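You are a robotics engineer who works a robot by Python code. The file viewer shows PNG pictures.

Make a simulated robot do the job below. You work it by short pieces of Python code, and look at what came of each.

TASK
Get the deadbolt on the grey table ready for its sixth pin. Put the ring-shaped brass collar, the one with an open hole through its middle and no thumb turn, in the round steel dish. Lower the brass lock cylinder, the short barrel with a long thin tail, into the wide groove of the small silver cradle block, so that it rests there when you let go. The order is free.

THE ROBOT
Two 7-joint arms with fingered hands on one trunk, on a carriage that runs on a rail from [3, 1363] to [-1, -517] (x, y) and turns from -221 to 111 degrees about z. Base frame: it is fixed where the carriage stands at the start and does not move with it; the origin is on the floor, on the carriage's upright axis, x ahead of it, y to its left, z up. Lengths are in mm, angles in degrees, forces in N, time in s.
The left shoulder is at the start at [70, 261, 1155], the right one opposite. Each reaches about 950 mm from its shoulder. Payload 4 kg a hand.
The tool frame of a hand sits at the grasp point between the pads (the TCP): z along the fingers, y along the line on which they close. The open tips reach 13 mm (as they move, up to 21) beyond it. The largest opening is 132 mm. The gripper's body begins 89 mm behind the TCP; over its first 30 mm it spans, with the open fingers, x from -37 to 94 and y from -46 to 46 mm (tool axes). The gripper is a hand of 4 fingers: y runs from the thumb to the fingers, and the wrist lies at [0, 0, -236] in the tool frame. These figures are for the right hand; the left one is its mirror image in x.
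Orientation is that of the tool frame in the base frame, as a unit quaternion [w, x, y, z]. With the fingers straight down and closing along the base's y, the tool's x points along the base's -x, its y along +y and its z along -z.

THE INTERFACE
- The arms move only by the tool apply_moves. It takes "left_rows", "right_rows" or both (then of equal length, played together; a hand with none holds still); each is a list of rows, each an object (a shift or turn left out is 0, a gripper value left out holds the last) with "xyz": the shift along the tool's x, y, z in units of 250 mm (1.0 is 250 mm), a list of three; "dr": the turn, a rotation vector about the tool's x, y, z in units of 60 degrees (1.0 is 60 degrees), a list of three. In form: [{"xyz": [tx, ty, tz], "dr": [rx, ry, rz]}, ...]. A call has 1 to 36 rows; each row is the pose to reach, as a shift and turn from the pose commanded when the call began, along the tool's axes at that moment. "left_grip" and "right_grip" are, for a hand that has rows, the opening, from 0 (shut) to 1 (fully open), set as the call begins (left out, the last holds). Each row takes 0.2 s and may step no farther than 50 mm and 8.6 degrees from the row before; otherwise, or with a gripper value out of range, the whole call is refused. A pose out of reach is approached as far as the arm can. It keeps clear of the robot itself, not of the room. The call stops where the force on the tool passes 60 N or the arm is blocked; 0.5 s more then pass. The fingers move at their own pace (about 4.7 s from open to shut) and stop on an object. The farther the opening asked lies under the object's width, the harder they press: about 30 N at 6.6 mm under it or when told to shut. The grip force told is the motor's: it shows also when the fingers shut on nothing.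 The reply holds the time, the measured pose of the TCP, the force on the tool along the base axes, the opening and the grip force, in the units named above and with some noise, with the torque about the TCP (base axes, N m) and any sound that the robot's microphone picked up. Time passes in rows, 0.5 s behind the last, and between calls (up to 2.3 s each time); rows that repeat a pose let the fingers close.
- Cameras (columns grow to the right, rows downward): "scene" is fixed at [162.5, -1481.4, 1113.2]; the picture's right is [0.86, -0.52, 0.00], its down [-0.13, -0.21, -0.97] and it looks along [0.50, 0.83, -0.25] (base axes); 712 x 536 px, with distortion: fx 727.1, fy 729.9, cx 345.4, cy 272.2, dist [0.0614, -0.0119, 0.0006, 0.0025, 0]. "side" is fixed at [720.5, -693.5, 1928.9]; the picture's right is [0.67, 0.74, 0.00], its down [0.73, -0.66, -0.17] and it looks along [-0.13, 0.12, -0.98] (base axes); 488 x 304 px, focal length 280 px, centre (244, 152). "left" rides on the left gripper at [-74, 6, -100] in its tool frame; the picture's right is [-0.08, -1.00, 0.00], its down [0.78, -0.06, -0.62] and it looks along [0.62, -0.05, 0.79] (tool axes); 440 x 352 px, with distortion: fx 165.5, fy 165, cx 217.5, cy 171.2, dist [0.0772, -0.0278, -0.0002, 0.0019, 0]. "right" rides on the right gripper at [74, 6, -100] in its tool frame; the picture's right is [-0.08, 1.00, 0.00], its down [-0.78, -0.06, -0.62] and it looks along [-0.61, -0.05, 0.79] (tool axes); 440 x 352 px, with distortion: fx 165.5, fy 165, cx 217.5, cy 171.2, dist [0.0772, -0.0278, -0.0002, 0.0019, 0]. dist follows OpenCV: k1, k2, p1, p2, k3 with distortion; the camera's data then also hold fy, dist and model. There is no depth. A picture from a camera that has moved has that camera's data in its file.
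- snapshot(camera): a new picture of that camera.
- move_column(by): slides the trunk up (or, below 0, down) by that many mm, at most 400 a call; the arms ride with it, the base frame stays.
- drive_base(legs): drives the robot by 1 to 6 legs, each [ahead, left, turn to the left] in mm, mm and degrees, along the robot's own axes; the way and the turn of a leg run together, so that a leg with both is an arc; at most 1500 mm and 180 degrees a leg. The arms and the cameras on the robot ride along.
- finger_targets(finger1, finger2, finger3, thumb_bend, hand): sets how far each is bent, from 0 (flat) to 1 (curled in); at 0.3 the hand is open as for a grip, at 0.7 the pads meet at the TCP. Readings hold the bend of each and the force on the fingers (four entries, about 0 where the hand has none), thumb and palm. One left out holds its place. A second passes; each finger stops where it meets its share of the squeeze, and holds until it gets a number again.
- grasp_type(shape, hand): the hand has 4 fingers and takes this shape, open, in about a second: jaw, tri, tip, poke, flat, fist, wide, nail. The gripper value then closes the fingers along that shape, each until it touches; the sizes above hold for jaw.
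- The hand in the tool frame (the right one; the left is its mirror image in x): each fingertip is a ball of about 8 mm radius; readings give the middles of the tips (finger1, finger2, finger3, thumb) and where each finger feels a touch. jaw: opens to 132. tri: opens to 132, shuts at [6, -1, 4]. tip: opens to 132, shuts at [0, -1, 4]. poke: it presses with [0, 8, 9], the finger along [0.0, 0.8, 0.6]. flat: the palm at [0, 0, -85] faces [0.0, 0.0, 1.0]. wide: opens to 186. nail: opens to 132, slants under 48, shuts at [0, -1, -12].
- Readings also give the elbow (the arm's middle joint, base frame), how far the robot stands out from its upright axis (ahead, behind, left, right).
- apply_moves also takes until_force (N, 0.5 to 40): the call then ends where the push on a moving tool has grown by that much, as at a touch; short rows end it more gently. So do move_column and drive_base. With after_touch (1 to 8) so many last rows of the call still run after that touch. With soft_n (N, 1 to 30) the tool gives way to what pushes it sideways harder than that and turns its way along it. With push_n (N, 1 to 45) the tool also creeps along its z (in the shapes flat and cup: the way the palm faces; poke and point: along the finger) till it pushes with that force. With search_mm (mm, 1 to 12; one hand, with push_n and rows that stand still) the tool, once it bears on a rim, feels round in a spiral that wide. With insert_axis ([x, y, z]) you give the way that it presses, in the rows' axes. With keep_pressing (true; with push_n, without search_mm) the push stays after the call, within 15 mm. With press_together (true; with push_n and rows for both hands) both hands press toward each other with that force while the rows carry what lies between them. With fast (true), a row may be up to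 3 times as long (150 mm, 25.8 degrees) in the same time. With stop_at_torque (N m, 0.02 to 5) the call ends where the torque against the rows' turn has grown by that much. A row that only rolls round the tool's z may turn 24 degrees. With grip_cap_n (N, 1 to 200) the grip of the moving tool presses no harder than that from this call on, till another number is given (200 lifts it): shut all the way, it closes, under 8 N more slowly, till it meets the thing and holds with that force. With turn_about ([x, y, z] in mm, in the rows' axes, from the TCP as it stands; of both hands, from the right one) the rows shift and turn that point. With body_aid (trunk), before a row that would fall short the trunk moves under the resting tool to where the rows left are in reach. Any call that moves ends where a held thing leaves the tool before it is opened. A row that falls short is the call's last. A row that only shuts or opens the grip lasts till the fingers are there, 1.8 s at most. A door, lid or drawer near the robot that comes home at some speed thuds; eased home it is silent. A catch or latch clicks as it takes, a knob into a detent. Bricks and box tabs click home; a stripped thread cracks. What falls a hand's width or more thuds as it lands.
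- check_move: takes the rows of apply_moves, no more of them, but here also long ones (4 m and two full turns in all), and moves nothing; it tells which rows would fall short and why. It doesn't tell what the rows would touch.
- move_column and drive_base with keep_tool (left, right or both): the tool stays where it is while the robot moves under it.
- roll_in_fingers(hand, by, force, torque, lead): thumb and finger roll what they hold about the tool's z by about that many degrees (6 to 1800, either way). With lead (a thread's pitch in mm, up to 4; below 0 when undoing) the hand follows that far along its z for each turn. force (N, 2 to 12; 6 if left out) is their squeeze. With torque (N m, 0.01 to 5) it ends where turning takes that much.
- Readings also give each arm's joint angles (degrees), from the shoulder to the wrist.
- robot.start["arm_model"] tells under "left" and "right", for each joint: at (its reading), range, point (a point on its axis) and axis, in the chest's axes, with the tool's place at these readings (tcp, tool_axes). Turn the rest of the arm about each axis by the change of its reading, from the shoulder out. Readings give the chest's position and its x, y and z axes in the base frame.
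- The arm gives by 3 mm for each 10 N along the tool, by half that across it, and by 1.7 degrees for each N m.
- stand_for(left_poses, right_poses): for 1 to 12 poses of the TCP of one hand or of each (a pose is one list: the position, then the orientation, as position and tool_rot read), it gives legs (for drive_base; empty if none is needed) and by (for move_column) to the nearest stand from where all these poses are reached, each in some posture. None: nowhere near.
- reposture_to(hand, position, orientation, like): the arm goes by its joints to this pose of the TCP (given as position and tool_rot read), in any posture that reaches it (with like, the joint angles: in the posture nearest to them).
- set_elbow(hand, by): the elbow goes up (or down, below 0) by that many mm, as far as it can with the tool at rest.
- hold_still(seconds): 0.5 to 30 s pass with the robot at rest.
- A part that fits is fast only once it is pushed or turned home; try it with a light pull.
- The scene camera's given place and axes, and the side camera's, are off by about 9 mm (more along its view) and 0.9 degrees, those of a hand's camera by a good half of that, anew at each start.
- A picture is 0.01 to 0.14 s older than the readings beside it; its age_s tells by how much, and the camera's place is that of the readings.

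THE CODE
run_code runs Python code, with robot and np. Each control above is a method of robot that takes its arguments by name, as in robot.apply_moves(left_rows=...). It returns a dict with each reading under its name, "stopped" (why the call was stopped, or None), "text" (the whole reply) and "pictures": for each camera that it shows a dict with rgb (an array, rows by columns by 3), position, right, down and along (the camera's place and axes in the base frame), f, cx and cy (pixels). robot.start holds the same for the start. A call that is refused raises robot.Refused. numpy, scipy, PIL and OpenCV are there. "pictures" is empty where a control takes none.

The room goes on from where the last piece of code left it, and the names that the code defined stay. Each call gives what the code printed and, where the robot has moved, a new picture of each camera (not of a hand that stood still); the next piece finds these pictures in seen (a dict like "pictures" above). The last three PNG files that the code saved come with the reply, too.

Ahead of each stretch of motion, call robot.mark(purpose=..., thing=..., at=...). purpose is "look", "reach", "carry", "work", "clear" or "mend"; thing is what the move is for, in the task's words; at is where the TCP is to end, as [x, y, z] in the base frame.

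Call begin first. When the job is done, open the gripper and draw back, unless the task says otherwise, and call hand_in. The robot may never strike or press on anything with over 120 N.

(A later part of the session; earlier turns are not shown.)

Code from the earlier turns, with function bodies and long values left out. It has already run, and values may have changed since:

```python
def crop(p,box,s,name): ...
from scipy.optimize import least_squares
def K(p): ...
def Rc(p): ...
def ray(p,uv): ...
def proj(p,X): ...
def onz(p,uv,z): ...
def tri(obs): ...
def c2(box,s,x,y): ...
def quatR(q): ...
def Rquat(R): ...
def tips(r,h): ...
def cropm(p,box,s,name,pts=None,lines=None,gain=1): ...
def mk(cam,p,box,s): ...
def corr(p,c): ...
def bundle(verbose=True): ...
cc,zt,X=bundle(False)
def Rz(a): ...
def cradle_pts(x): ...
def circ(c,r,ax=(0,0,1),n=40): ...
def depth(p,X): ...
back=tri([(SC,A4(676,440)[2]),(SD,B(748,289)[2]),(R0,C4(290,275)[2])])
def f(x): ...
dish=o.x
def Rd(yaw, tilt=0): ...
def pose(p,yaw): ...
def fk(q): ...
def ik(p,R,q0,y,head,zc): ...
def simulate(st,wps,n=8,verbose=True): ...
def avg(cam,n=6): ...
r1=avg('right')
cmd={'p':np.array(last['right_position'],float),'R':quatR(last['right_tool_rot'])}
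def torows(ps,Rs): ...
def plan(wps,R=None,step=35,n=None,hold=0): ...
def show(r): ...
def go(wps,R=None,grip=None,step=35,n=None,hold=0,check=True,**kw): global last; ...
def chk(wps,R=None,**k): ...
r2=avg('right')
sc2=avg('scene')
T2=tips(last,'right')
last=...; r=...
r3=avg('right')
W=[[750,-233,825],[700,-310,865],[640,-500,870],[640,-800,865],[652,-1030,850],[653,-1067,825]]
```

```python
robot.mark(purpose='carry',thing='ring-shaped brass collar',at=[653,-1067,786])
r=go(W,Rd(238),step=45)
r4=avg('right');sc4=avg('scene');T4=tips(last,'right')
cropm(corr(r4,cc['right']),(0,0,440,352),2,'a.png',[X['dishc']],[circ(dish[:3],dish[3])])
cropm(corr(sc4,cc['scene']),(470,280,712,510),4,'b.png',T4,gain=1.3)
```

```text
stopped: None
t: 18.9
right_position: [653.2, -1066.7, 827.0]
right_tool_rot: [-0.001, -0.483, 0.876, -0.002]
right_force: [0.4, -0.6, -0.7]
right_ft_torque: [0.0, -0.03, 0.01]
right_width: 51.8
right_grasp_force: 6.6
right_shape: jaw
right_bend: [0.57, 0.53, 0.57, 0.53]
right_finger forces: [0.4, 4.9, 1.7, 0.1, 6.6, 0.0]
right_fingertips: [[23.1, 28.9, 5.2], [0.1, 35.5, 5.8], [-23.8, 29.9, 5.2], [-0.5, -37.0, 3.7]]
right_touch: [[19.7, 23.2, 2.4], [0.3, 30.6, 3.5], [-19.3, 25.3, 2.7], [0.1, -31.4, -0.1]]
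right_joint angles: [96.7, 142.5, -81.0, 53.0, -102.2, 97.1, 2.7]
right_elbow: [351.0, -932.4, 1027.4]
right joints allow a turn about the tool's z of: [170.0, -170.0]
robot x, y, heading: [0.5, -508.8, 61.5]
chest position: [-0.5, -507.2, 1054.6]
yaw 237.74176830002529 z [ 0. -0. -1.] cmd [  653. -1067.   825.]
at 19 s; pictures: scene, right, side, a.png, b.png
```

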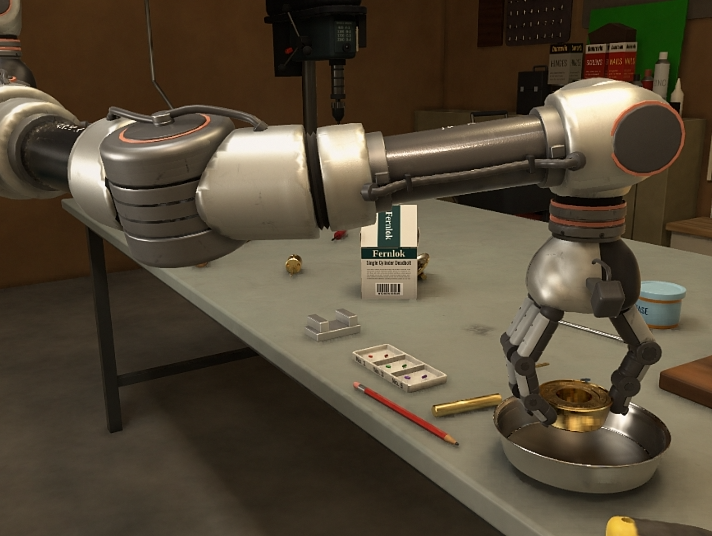

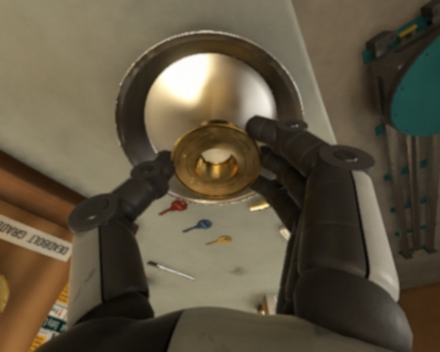

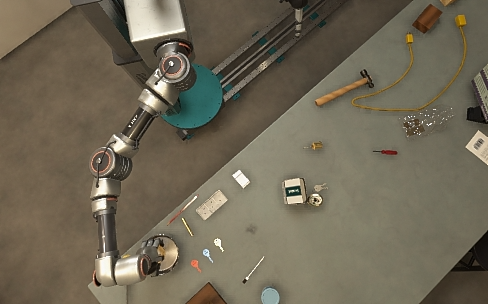

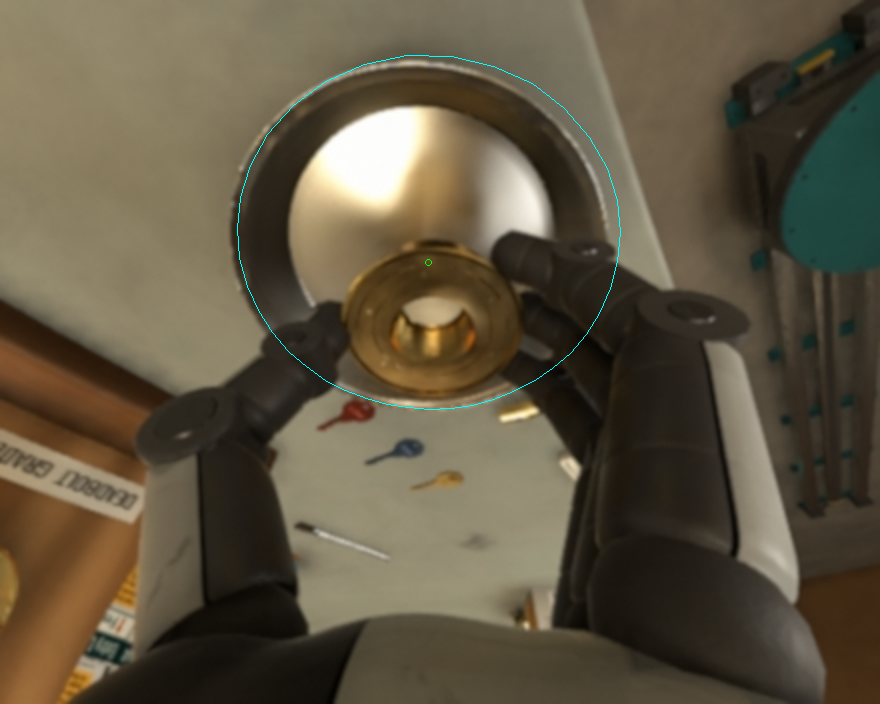

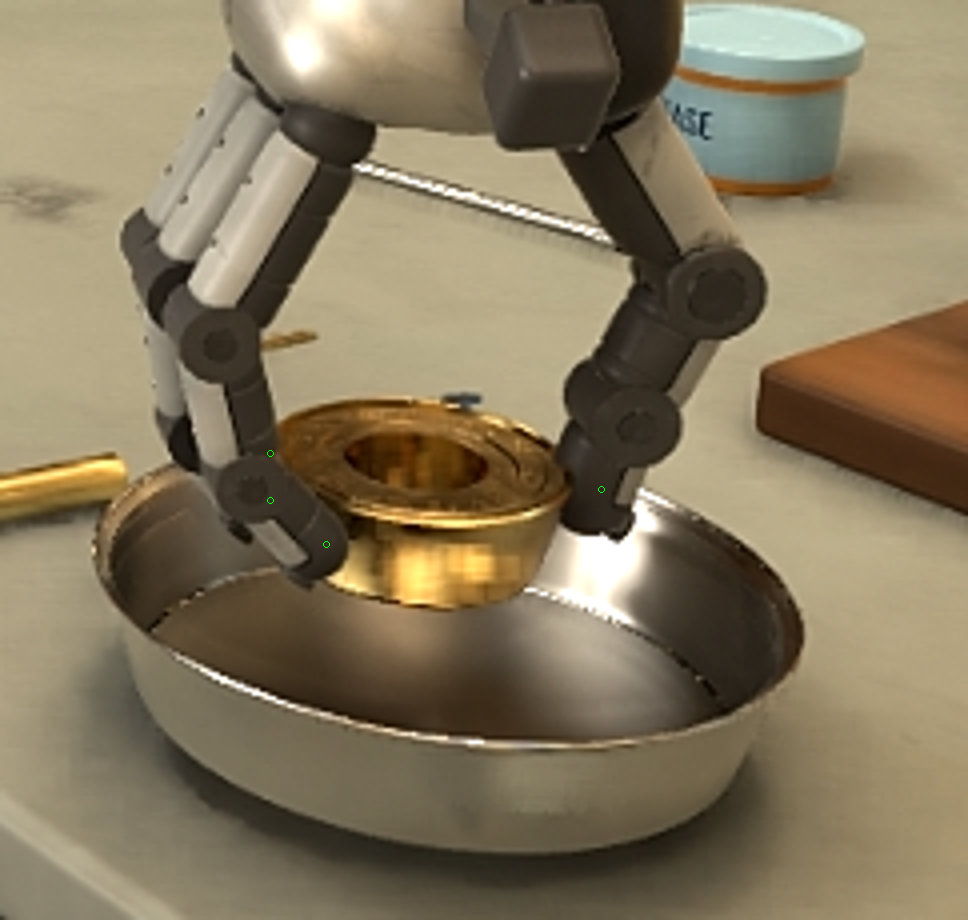

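```python
robot.mark(purpose='carry',thing='ring-shaped brass collar',at=[657.5,-1069.5,784])
r=go([[657.5,-1069.5,805],[657.5,-1069.5,774]],n=9,until_force=2.5)
s=avg('scene',3)
cropm(corr(s,cc['scene']),(470,300,712,520),4,'b.png',tips(last,'right'),gain=1.3)
```

```text
stopped: stopped in row 7 (right hand): the force on the tool changed by as much as was asked; the commanded pose now lies on the row's line, as far along as the tool got
t: 21.2
right_position: [655.8, -1068.6, 792.9]
right_tool_rot: [-0.001, -0.482, 0.876, -0.002]
right_force: [0.3, 0.0, -0.9]
right_ft_torque: [-0.02, -0.02, -0.02]
right_width: 50.6
right_grasp_force: 6.1
right_shape: jaw
right_bend: [0.58, 0.53, 0.57, 0.54]
right_finger forces: [0.2, 4.9, 0.8, 0.0, 5.5, 0.0]
right_fingertips: [[23.1, 28.9, 5.2], [-0.3, 34.4, 5.4], [-22.9, 29.4, 3.1], [-0.5, -37.0, 3.7]]
right_touch: [-, [0.2, 30.3, 3.6], [-19.7, 24.2, 3.3], [-0.1, -29.6, -0.8]]
right_joint angles: [100.3, 142.1, -83.2, 51.7, -104.6, 95.1, 2.0]
right_elbow: [352.5, -932.2, 1008.9]
right joints allow a turn about the tool's z of: [170.0, -170.0]
robot x, y, heading: [0.5, -508.8, 61.5]
chest position: [-1.2, -507.8, 1054.9]
stopped in row 7 (right hand): the force on the tool changed by as much as was asked; the commanded pose now lies on the row's line, as far along as the tool got
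yaw 237.6414039495698 z [ 0. -0. -1.] cmd [  655.8 -1068.6   792.9]
at 21 s; pictures: scene, right, side, b.png
```

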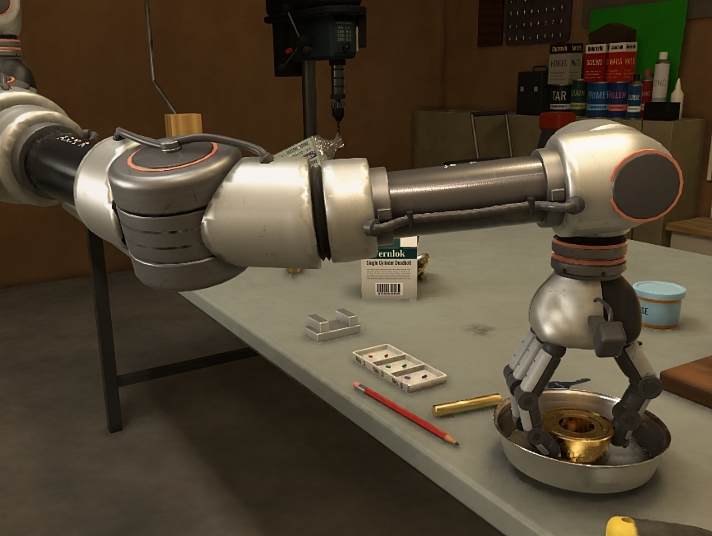

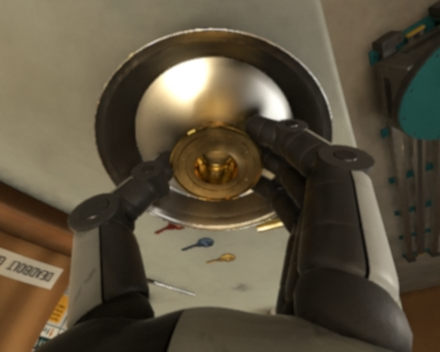

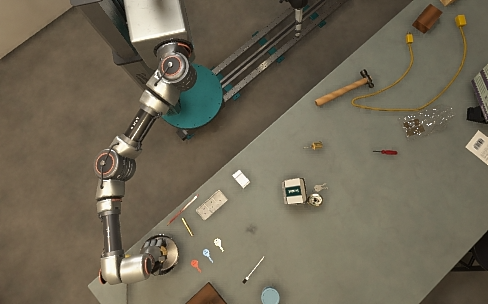

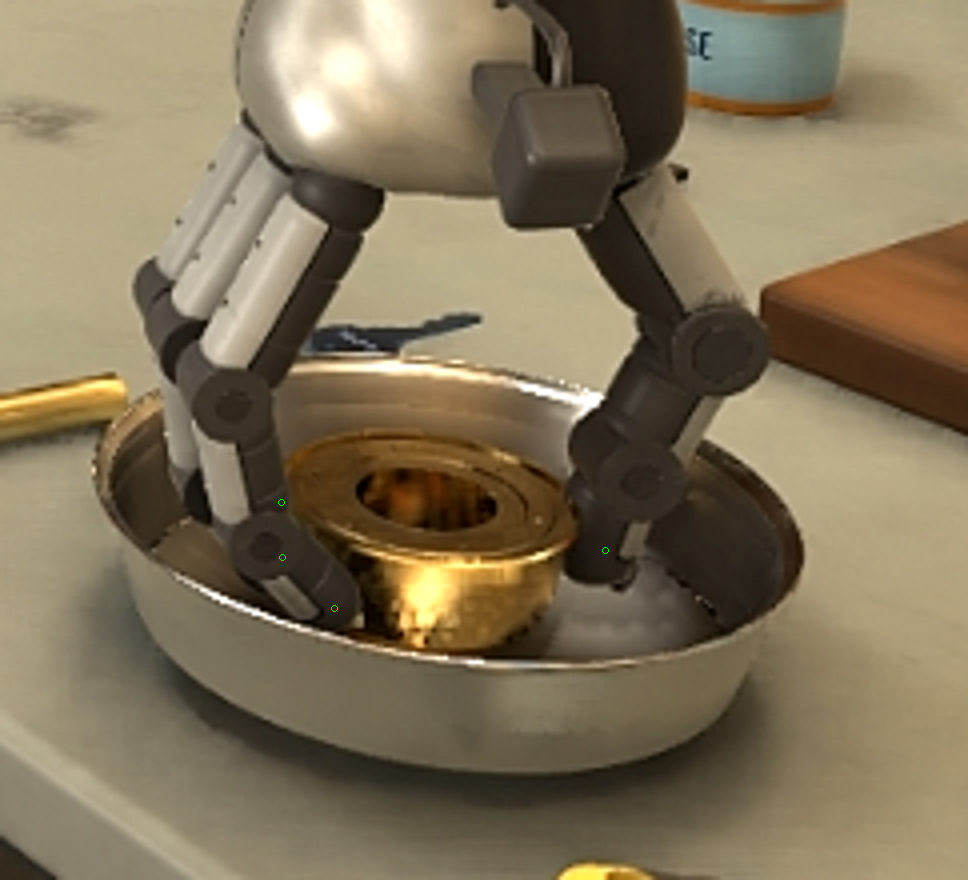

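```python
robot.mark(purpose='clear',thing='ring-shaped brass collar',at=[656,-1068,840])
r=robot.apply_moves(right_rows=[{'xyz':[0,0,0]}],right_grip=0.58);last=r;show(r)
R2,R3=corr(r2,cc['right']),corr(r3,cc['right'])
cropm(R2,(120,0,200,95),10,'a.png')
cropm(R3,(80,0,185,115),9,'b.png')
```

```text
stopped: None
t: 22.7
right_position: [655.9, -1068.6, 793.1]
right_tool_rot: [-0.001, -0.482, 0.876, -0.002]
right_force: [0.2, 0.4, 0.7]
right_mean force: [0.17, -0.09, -0.29]
right_ft_torque: [0.0, 0.03, 0.0]
right_width: 76.7
right_grasp_force: 0.1
right_shape: jaw
right_bend: [0.47, 0.47, 0.47, 0.47]
right_finger forces: [0.0, 0.0, 0.0, 0.0, 0.0, 0.1]
right_fingertips: [[23.3, 46.2, 5.2], [0.1, 45.5, 6.3], [-23.5, 46.0, 6.0], [-0.1, -48.4, 4.3]]
right_joint angles: [100.3, 142.1, -83.2, 51.7, -104.6, 95.1, 2.0]
right_elbow: [352.5, -932.2, 1008.9]
right joints allow a turn about the tool's z of: [170.0, -170.0]
robot x, y, heading: [0.5, -508.8, 61.5]
chest position: [-1.1, -507.8, 1054.9]
yaw 237.6414039495698 z [ 0. -0. -1.] cmd [  655.8 -1068.6   792.9]
at 23 s; pictures: scene, right, side, a.png, b.png
```

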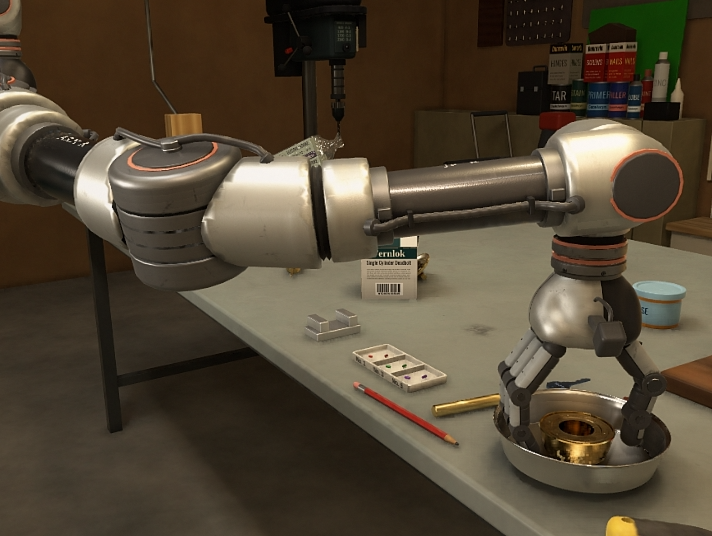

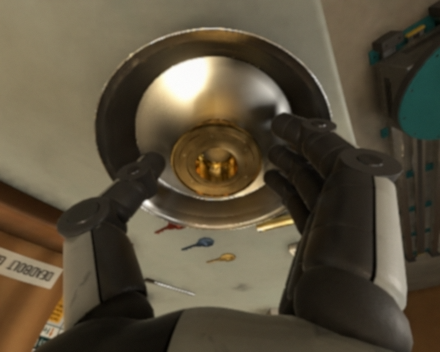

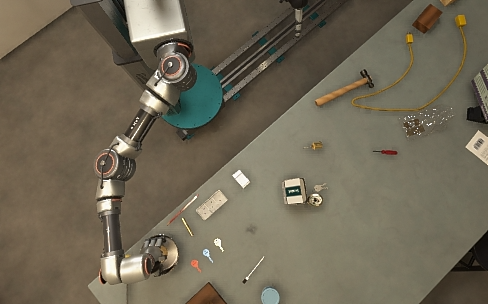

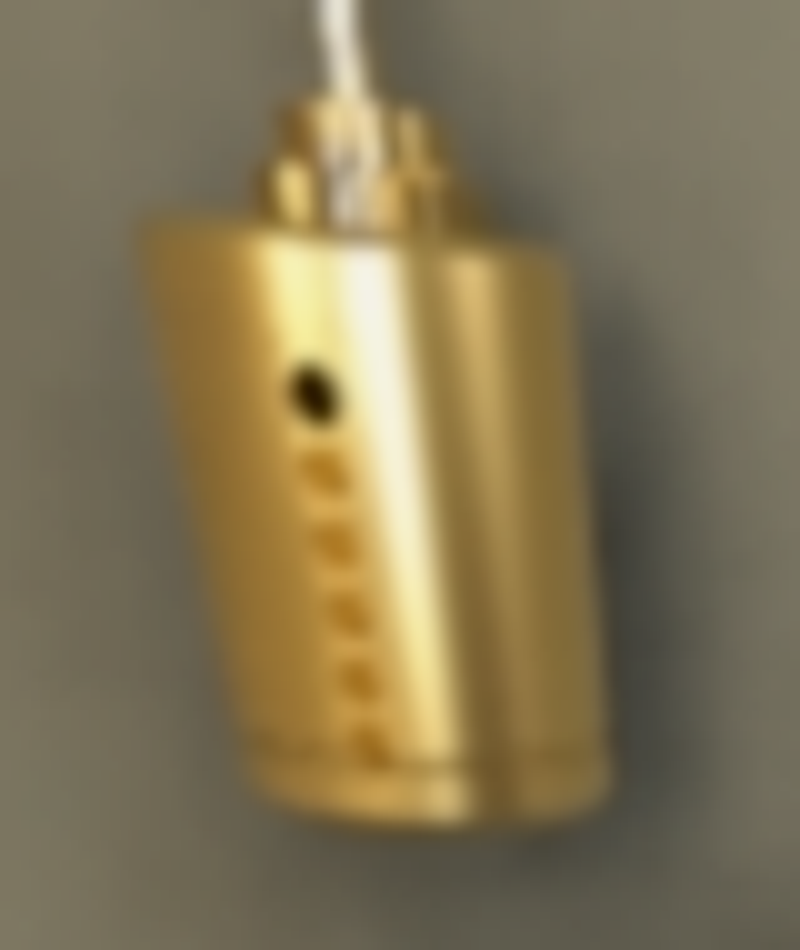

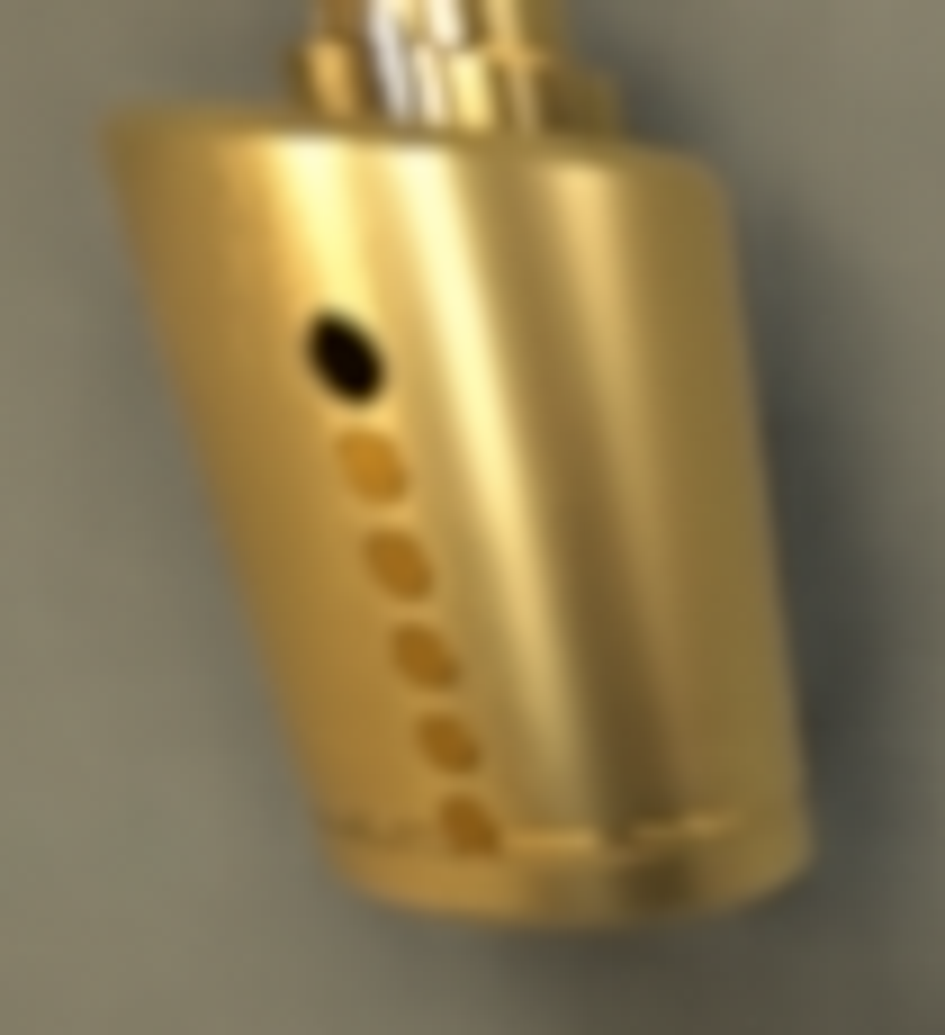

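```python
D2=lambda x,y:c2((120,0),10,x,y);D3=lambda x,y:c2((80,0),9,x,y)
h2=[(315,394),(324,470),(335,545),(346,615),(358,682),(369,745)];h3=[(345,357),(371,466),(398,566),(425,657),(448,744),(469,824)]
for a,b in zip(h2,h3): print(tri([(R2,D2(*a)),(R3,D3(*b))]),onz(R2,D2(*a),791.5),onz(R3,D3(*b),791.5))
from scipy.spatial import ConvexHull
def cyl_pts(c,yaw,rad,L,pitch=0):
    a=np.array([np.cos(np.radians(yaw)),np.sin(np.radians(yaw)),np.tan(np.radians(pitch))]);a/=np.linalg.norm(a)
    return [circ(np.array(c)-a*L/2,rad,a,60),circ(np.array(c)+a*L/2,rad,a,60)]
def sil(p,pts,uv):
    h=ConvexHull(proj(p,np.vstack(pts)));return (np.array(uv)@h.equations[:,:2].T+h.equations[:,2]).max(1)
s2=[D2(*a) for a in [(140,260),(180,480),(228,720),(575,300),(590,520),(606,720),(330,822),(440,832),(540,822),(200,215),(520,245)]]
s3=[D3(*a) for a in [(115,180),(205,470),(300,770),(733,230),(768,500),(803,770),(420,912),(560,930),(720,910),(200,103),(660,148)]]
o=least_squares(lambda x:np.r_[sil(R2,cyl_pts(x[:3],*x[3:]),s2),sil(R3,cyl_pts(x[:3],*x[3:]),s3),(x[2]-x[4]-zt)*.3],[758,-305,777,57,15,35],diff_step=1e-5)
cy=o.x;print(cy,o.fun)
```

```text
(array([ 749.6, -311.5,  801.2]), [0.6, 0.6]) [ 751.98 -313.35  791.5 ] [ 753.84 -313.02  791.5 ]
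(array([ 751.6, -308.5,  801.4]), [0.5, 0.5]) [ 754.26 -310.16  791.5 ] [ 756.09 -309.7   791.5 ]
(array([ 753.7, -305.5,  801. ]), [0.4, 0.4]) [ 756.49 -306.81  791.5 ] [ 758.17 -306.37  791.5 ]
(array([ 756. , -302.6,  800. ]), [0.3, 0.3]) [ 758.63 -303.5   791.5 ] [ 760.1  -303.07  791.5 ]
(array([ 757.7, -299.5,  800.3]), [0.3, 0.3]) [ 760.68 -300.15  791.5 ] [ 762.2  -299.77  791.5 ]
(array([ 759.6, -296.5,  800.4]), [0.2, 0.2]) [ 762.71 -296.86  791.5 ] [ 764.28 -296.53  791.5 ]
[ 756.17 -305.64  781.04   57.45   13.79   31.86] [-0.79 -0.26 -0.12  1.34  1.02  0.97 -0.52 -0.37 -0.78  2.05  2.14  0.18
  0.29  0.21 -0.94 -0.77 -0.6   0.29  0.81  0.1  -1.48 -1.02  1.53]
at 23 s; pictures: none, as the robot has not moved
```

```python
r=go([[655.8,-1068.6,835]],n=3)
if not r['stopped']:
    robot.mark(purpose='reach',thing='brass lock cylinder',at=[758,-305,787])
    W=[[650,-1000,860],[640,-800,868],[640,-520,868],[700,-365,850],[758,-305,820]]
    t=robot.check_move(right_rows=torows(*plan(W,Rd(237.4),step=45)));print(t['text'])
    if 'every row is in reach' in t['text']:
        r=go(W,Rd(237.4),step=45,grip=0.37)
r5=avg('right');sc5=avg('scene');T5=tips(last,'right');R5=corr(r5,cc['right'])
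cropm(R5,(140,30,300,210),6,'a.png',T5,cyl_pts([758,-305.5,777],57.3,14.7,34))
cropm(corr(sc5,cc['scene']),(245,200,345,290),10,'b.png',T5,gain=1.3)
```

```text
stopped: None
t: 23.8
right_position: [654.8, -1068.3, 835.6]
right_tool_rot: [-0.001, -0.483, 0.876, -0.002]
right_force: [0.1, 0.2, -0.2]
right_ft_torque: [0.01, 0.01, 0.01]
right_width: 77.1
right_grasp_force: 0.0
right_shape: jaw
right_bend: [0.47, 0.47, 0.47, 0.47]
right_finger forces: [0.0, 0.0, 0.1, 0.0, 0.0, 0.0]
right_fingertips: [[23.3, 46.2, 5.2], [0.1, 45.5, 6.3], [-23.5, 46.0, 6.0], [-0.1, -48.4, 4.3]]
right_joint angles: [95.8, 141.6, -79.7, 51.6, -102.2, 97.9, 2.2]
right_elbow: [352.5, -933.0, 1030.0]
right joints allow a turn about the tool's z of: [170.0, -170.0]
robot x, y, heading: [0.5, -508.8, 61.5]
chest position: [-1.1, -507.8, 1054.9]
yaw 237.74176830002529 z [ 0. -0. -1.] cmd [  655.8 -1068.6   835. ]
every row is in reach
right fingertips at the last pose, as now bent (base frame): [[704.0, -300.0, 818.0], [716.0, -280.0, 817.0], [728.0, -261.0, 817.0], [795.0, -330.0, 819.0]]
stopped: None
t: 29.1
right_position: [755.8, -305.5, 822.6]
right_tool_rot: [-0.001, -0.483, 0.876, -0.002]
right_force: [0.2, 0.7, 0.6]
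right_ft_torque: [0.0, 0.0, 0.02]
right_width: 48.9
right_grasp_force: 0.1
right_shape: jaw
right_bend: [0.55, 0.55, 0.55, 0.56]
right_finger forces: [0.0, 0.0, 0.1, 0.0, 0.0, 0.0]
right_fingertips: [[23.1, 33.1, 5.6], [-0.9, 32.7, 4.9], [-22.9, 31.6, 4.5], [-0.3, -34.0, 3.4]]
right_joint angles: [81.0, 72.0, -76.9, 73.7, -93.9, 93.6, 94.8]
right_elbow: [632.9, -613.6, 1040.1]
right joints allow a turn about the tool's z of: [70.0, -260.0]
robot x, y, heading: [0.5, -508.8, 61.5]
chest position: [-2.5, -507.9, 1055.3]
yaw 237.74176830002529 z [ 0. -0. -1.] cmd [ 758. -305.  820.]
at 29 s; pictures: scene, right, side, a.png, b.png
```

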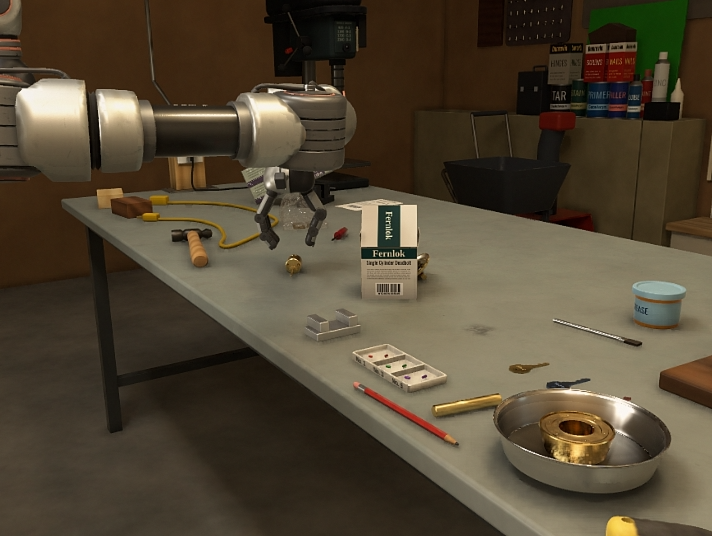

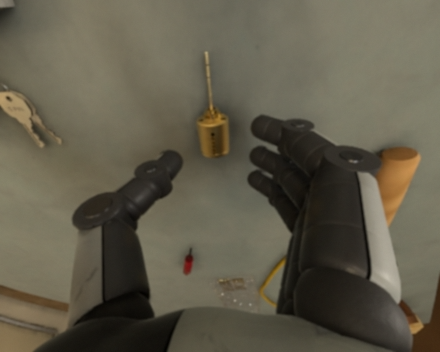

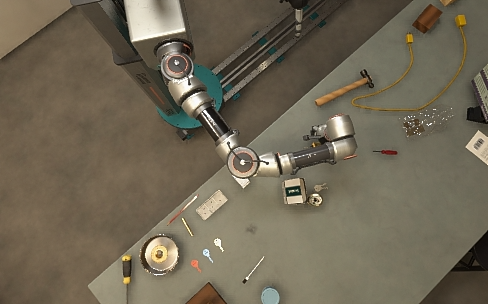

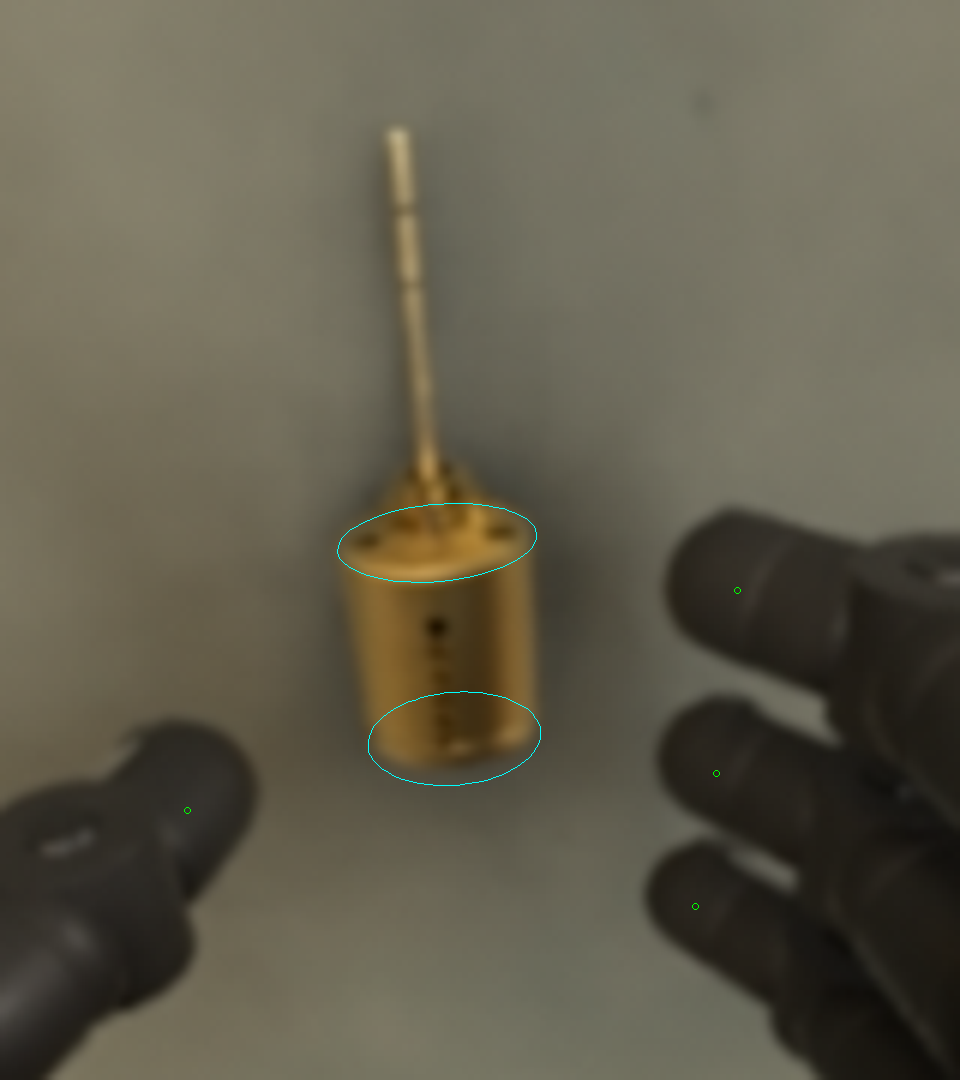

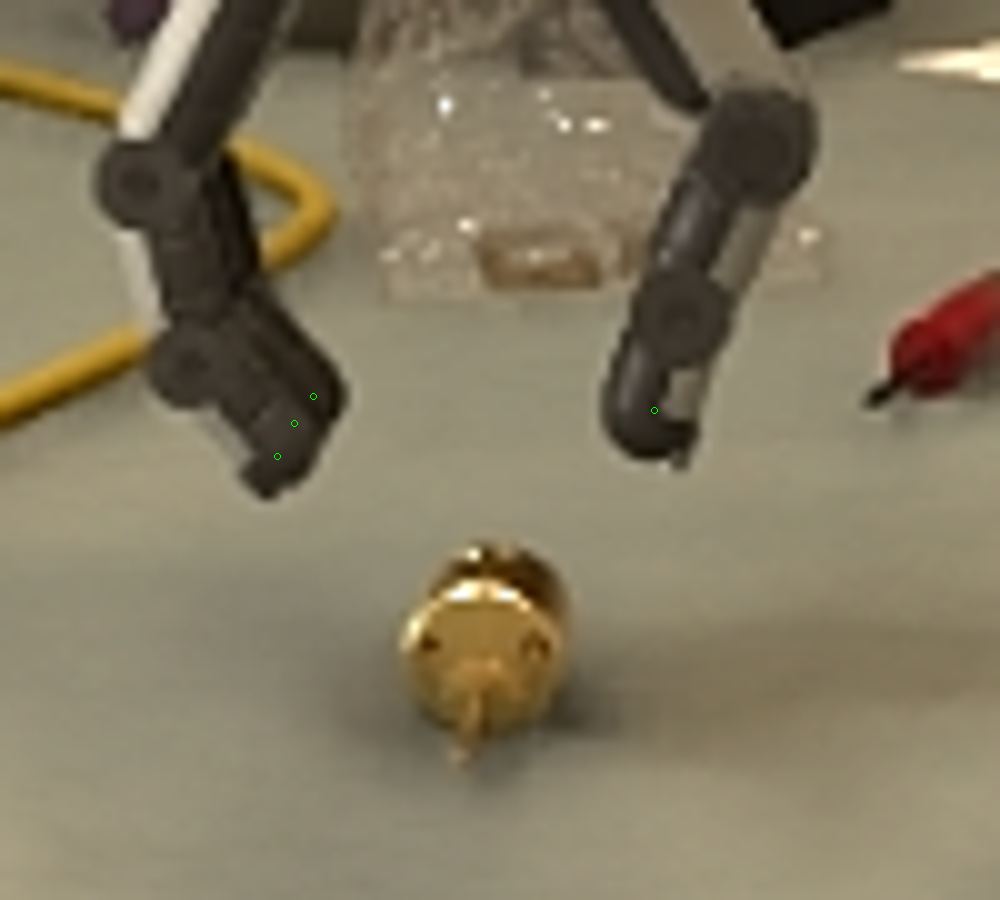

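```python
p0=cmd['p'].copy()
r=go([p0+[1.6,-1.6,-35]],n=4)
if not r['stopped']:
    r=robot.apply_moves(right_rows=[{'xyz':[0,0,0]}],right_grip=0.15,grip_cap_n=14);last=r;show(r)
r6=avg('right');sc6=avg('scene');T6=tips(last,'right');R6=corr(r6,cc['right'])
cropm(R6,(140,40,300,220),6,'a.png',T6,cyl_pts([758,-305.5,777],57.3,14.7,34))
cropm(corr(sc6,cc['scene']),(255,220,335,290),13,'b.png',T6,gain=1.3)
```

```text
stopped: None
t: 30.3
right_position: [755.0, -306.5, 787.7]
right_tool_rot: [-0.001, -0.482, 0.876, -0.002]
right_force: [0.4, -0.4, 0.9]
right_ft_torque: [-0.04, -0.01, 0.01]
right_width: 48.9
right_grasp_force: 0.1
right_shape: jaw
right_bend: [0.55, 0.55, 0.55, 0.56]
right_finger forces: [0.1, 0.0, 0.1, 0.0, 0.1, 0.0]
right_fingertips: [[23.1, 33.1, 5.6], [-0.9, 32.7, 4.9], [-22.9, 31.6, 4.5], [-0.3, -34.0, 3.4]]
right_joint angles: [77.3, 72.1, -77.7, 73.5, -93.8, 89.1, 94.6]
right_elbow: [632.5, -613.4, 1029.9]
right joints allow a turn about the tool's z of: [70.0, -260.0]
robot x, y, heading: [0.5, -508.8, 61.5]
chest position: [-2.4, -507.9, 1055.3]
yaw 237.6414039495698 z [ 0. -0. -1.] cmd [ 759.6 -306.6  785. ]
stopped: None
t: 31.7
right_position: [755.1, -306.5, 788.1]
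right_tool_rot: [-0.001, -0.482, 0.876, -0.002]
right_force: [0.3, 0.2, -0.4]
right_mean force: [0.12, 0.02, 0.22]
right_ft_torque: [0.02, 0.02, 0.03]
right_width: 24.3
right_grasp_force: 5.0
right_shape: jaw
right_bend: [0.64, 0.63, 0.64, 0.63]
right_finger forces: [0.1, 1.2, 0.7, 0.1, 2.2, 0.0]
right_fingertips: [[23.0, 17.9, 4.2], [0.2, 19.7, 5.0], [-23.1, 19.1, 5.0], [-0.1, -19.9, 3.9]]
right_touch: [-, [0.1, 13.0, 7.8], [-19.3, 12.2, 7.3], [-0.1, -13.0, 6.5]]
right_joint angles: [77.3, 72.1, -77.7, 73.6, -93.8, 89.1, 94.6]
right_elbow: [632.5, -613.4, 1029.9]
right joints allow a turn about the tool's z of: [70.0, -260.0]
robot x, y, heading: [0.5, -508.8, 61.5]
chest position: [-2.5, -507.9, 1055.3]
yaw 237.6414039495698 z [ 0. -0. -1.] cmd [ 759.6 -306.6  785. ]
at 32 s; pictures: scene, right, side, a.png, b.png
```

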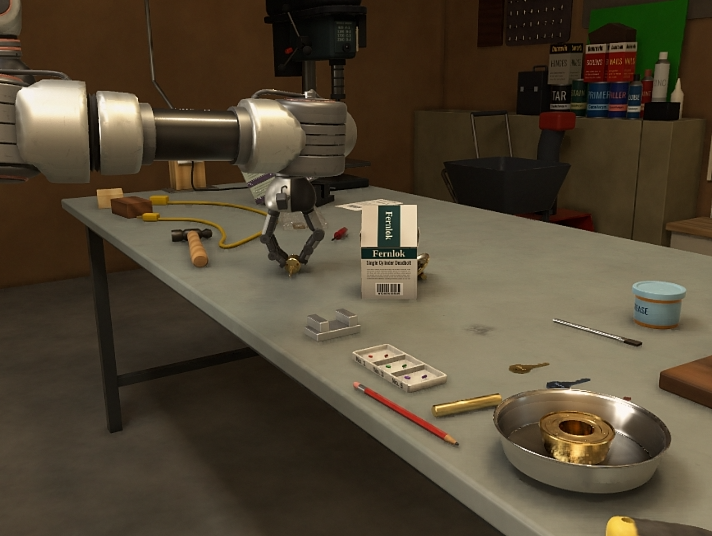

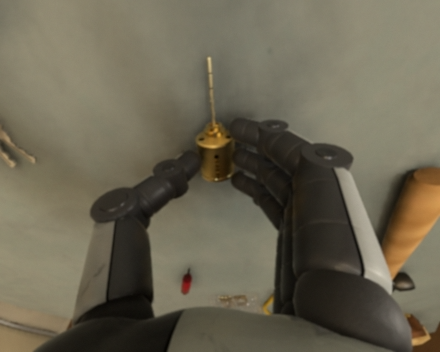

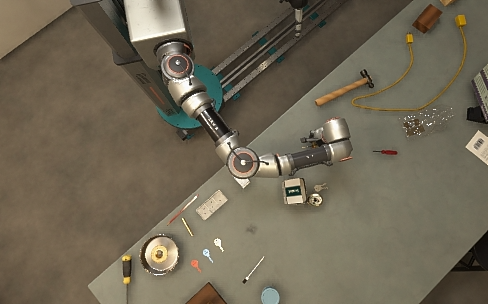

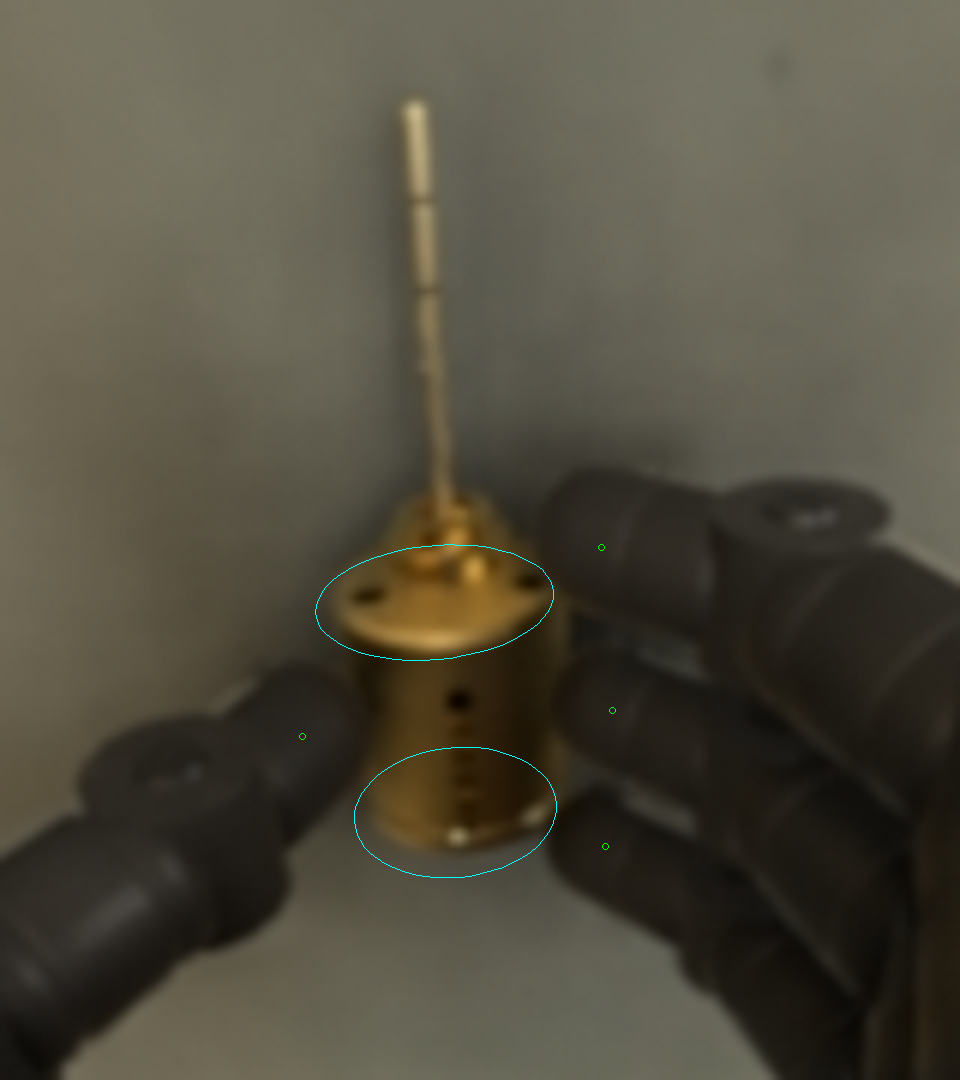

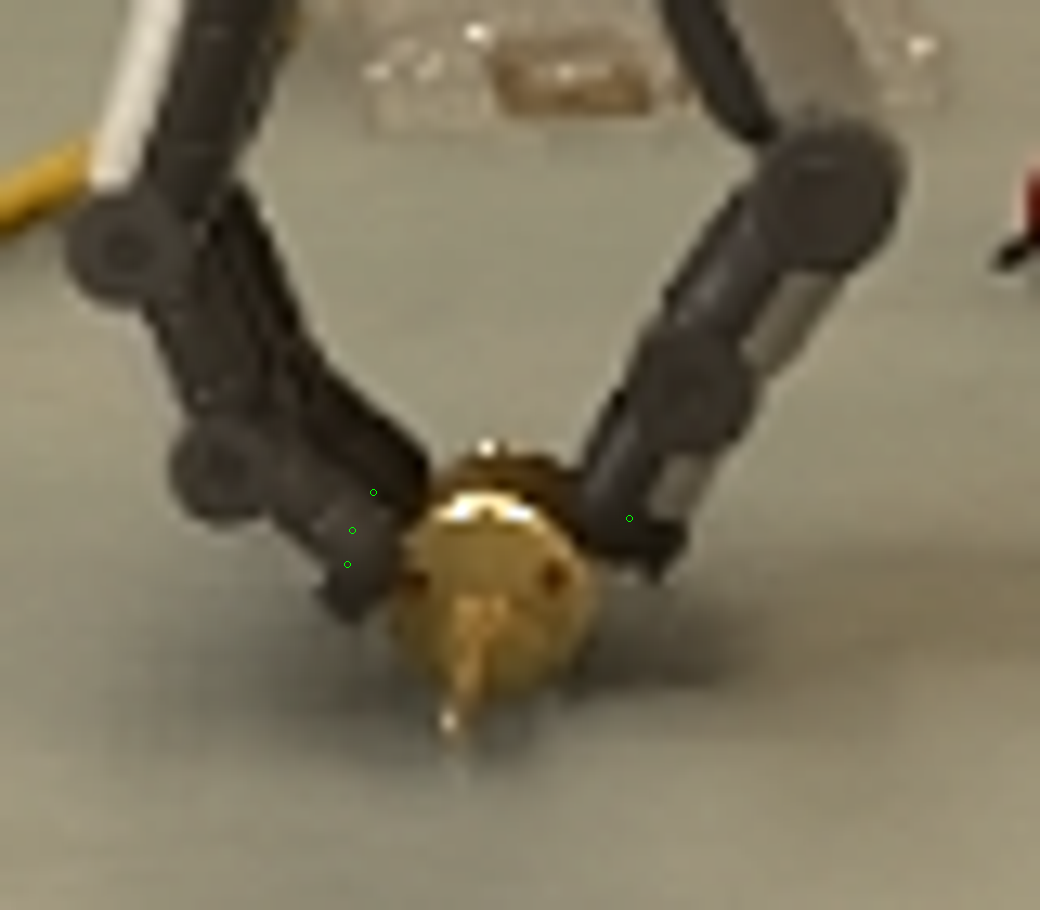

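```python
r=robot.apply_moves(right_rows=[{'xyz':[0,0,0]}],right_grip=0.0,grip_cap_n=18);last=r;show(r)
r7=avg('right');sc7=avg('scene');T7=tips(last,'right');R7=corr(r7,cc['right'])
cropm(R7,(140,40,300,220),6,'a.png',T7,gain=1.4)
cropm(corr(sc7,cc['scene']),(255,220,335,290),13,'b.png',T7,gain=1.3)
```

```text
stopped: None
t: 32.3
right_position: [755.1, -306.5, 788.1]
right_tool_rot: [-0.001, -0.483, 0.876, -0.002]
right_force: [0.5, -0.6, 1.1]
right_mean force: [0.09, -0.36, 0.52]
right_ft_torque: [0.0, -0.01, 0.0]
right_width: 24.5
right_grasp_force: 4.7
right_shape: jaw
right_bend: [0.64, 0.63, 0.64, 0.63]
right_finger forces: [0.0, 1.3, 0.6, 0.1, 2.5, 0.0]
right_fingertips: [[23.0, 17.9, 4.2], [-0.2, 19.3, 5.6], [-22.4, 18.2, 4.3], [-0.1, -19.9, 3.9]]
right_touch: [-, [-0.1, 13.2, 7.4], [-18.9, 12.7, 7.1], [0.5, -12.8, 6.6]]
right_joint angles: [77.3, 72.1, -77.7, 73.6, -93.8, 89.1, 94.6]
right_elbow: [632.5, -613.4, 1029.9]
right joints allow a turn about the tool's z of: [70.0, -260.0]
robot x, y, heading: [0.5, -508.8, 61.5]
chest position: [-2.5, -507.9, 1055.3]
yaw 237.74176830002529 z [ 0. -0. -1.] cmd [ 759.6 -306.6  785. ]
at 32 s; pictures: scene, side, a.png, b.png
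```

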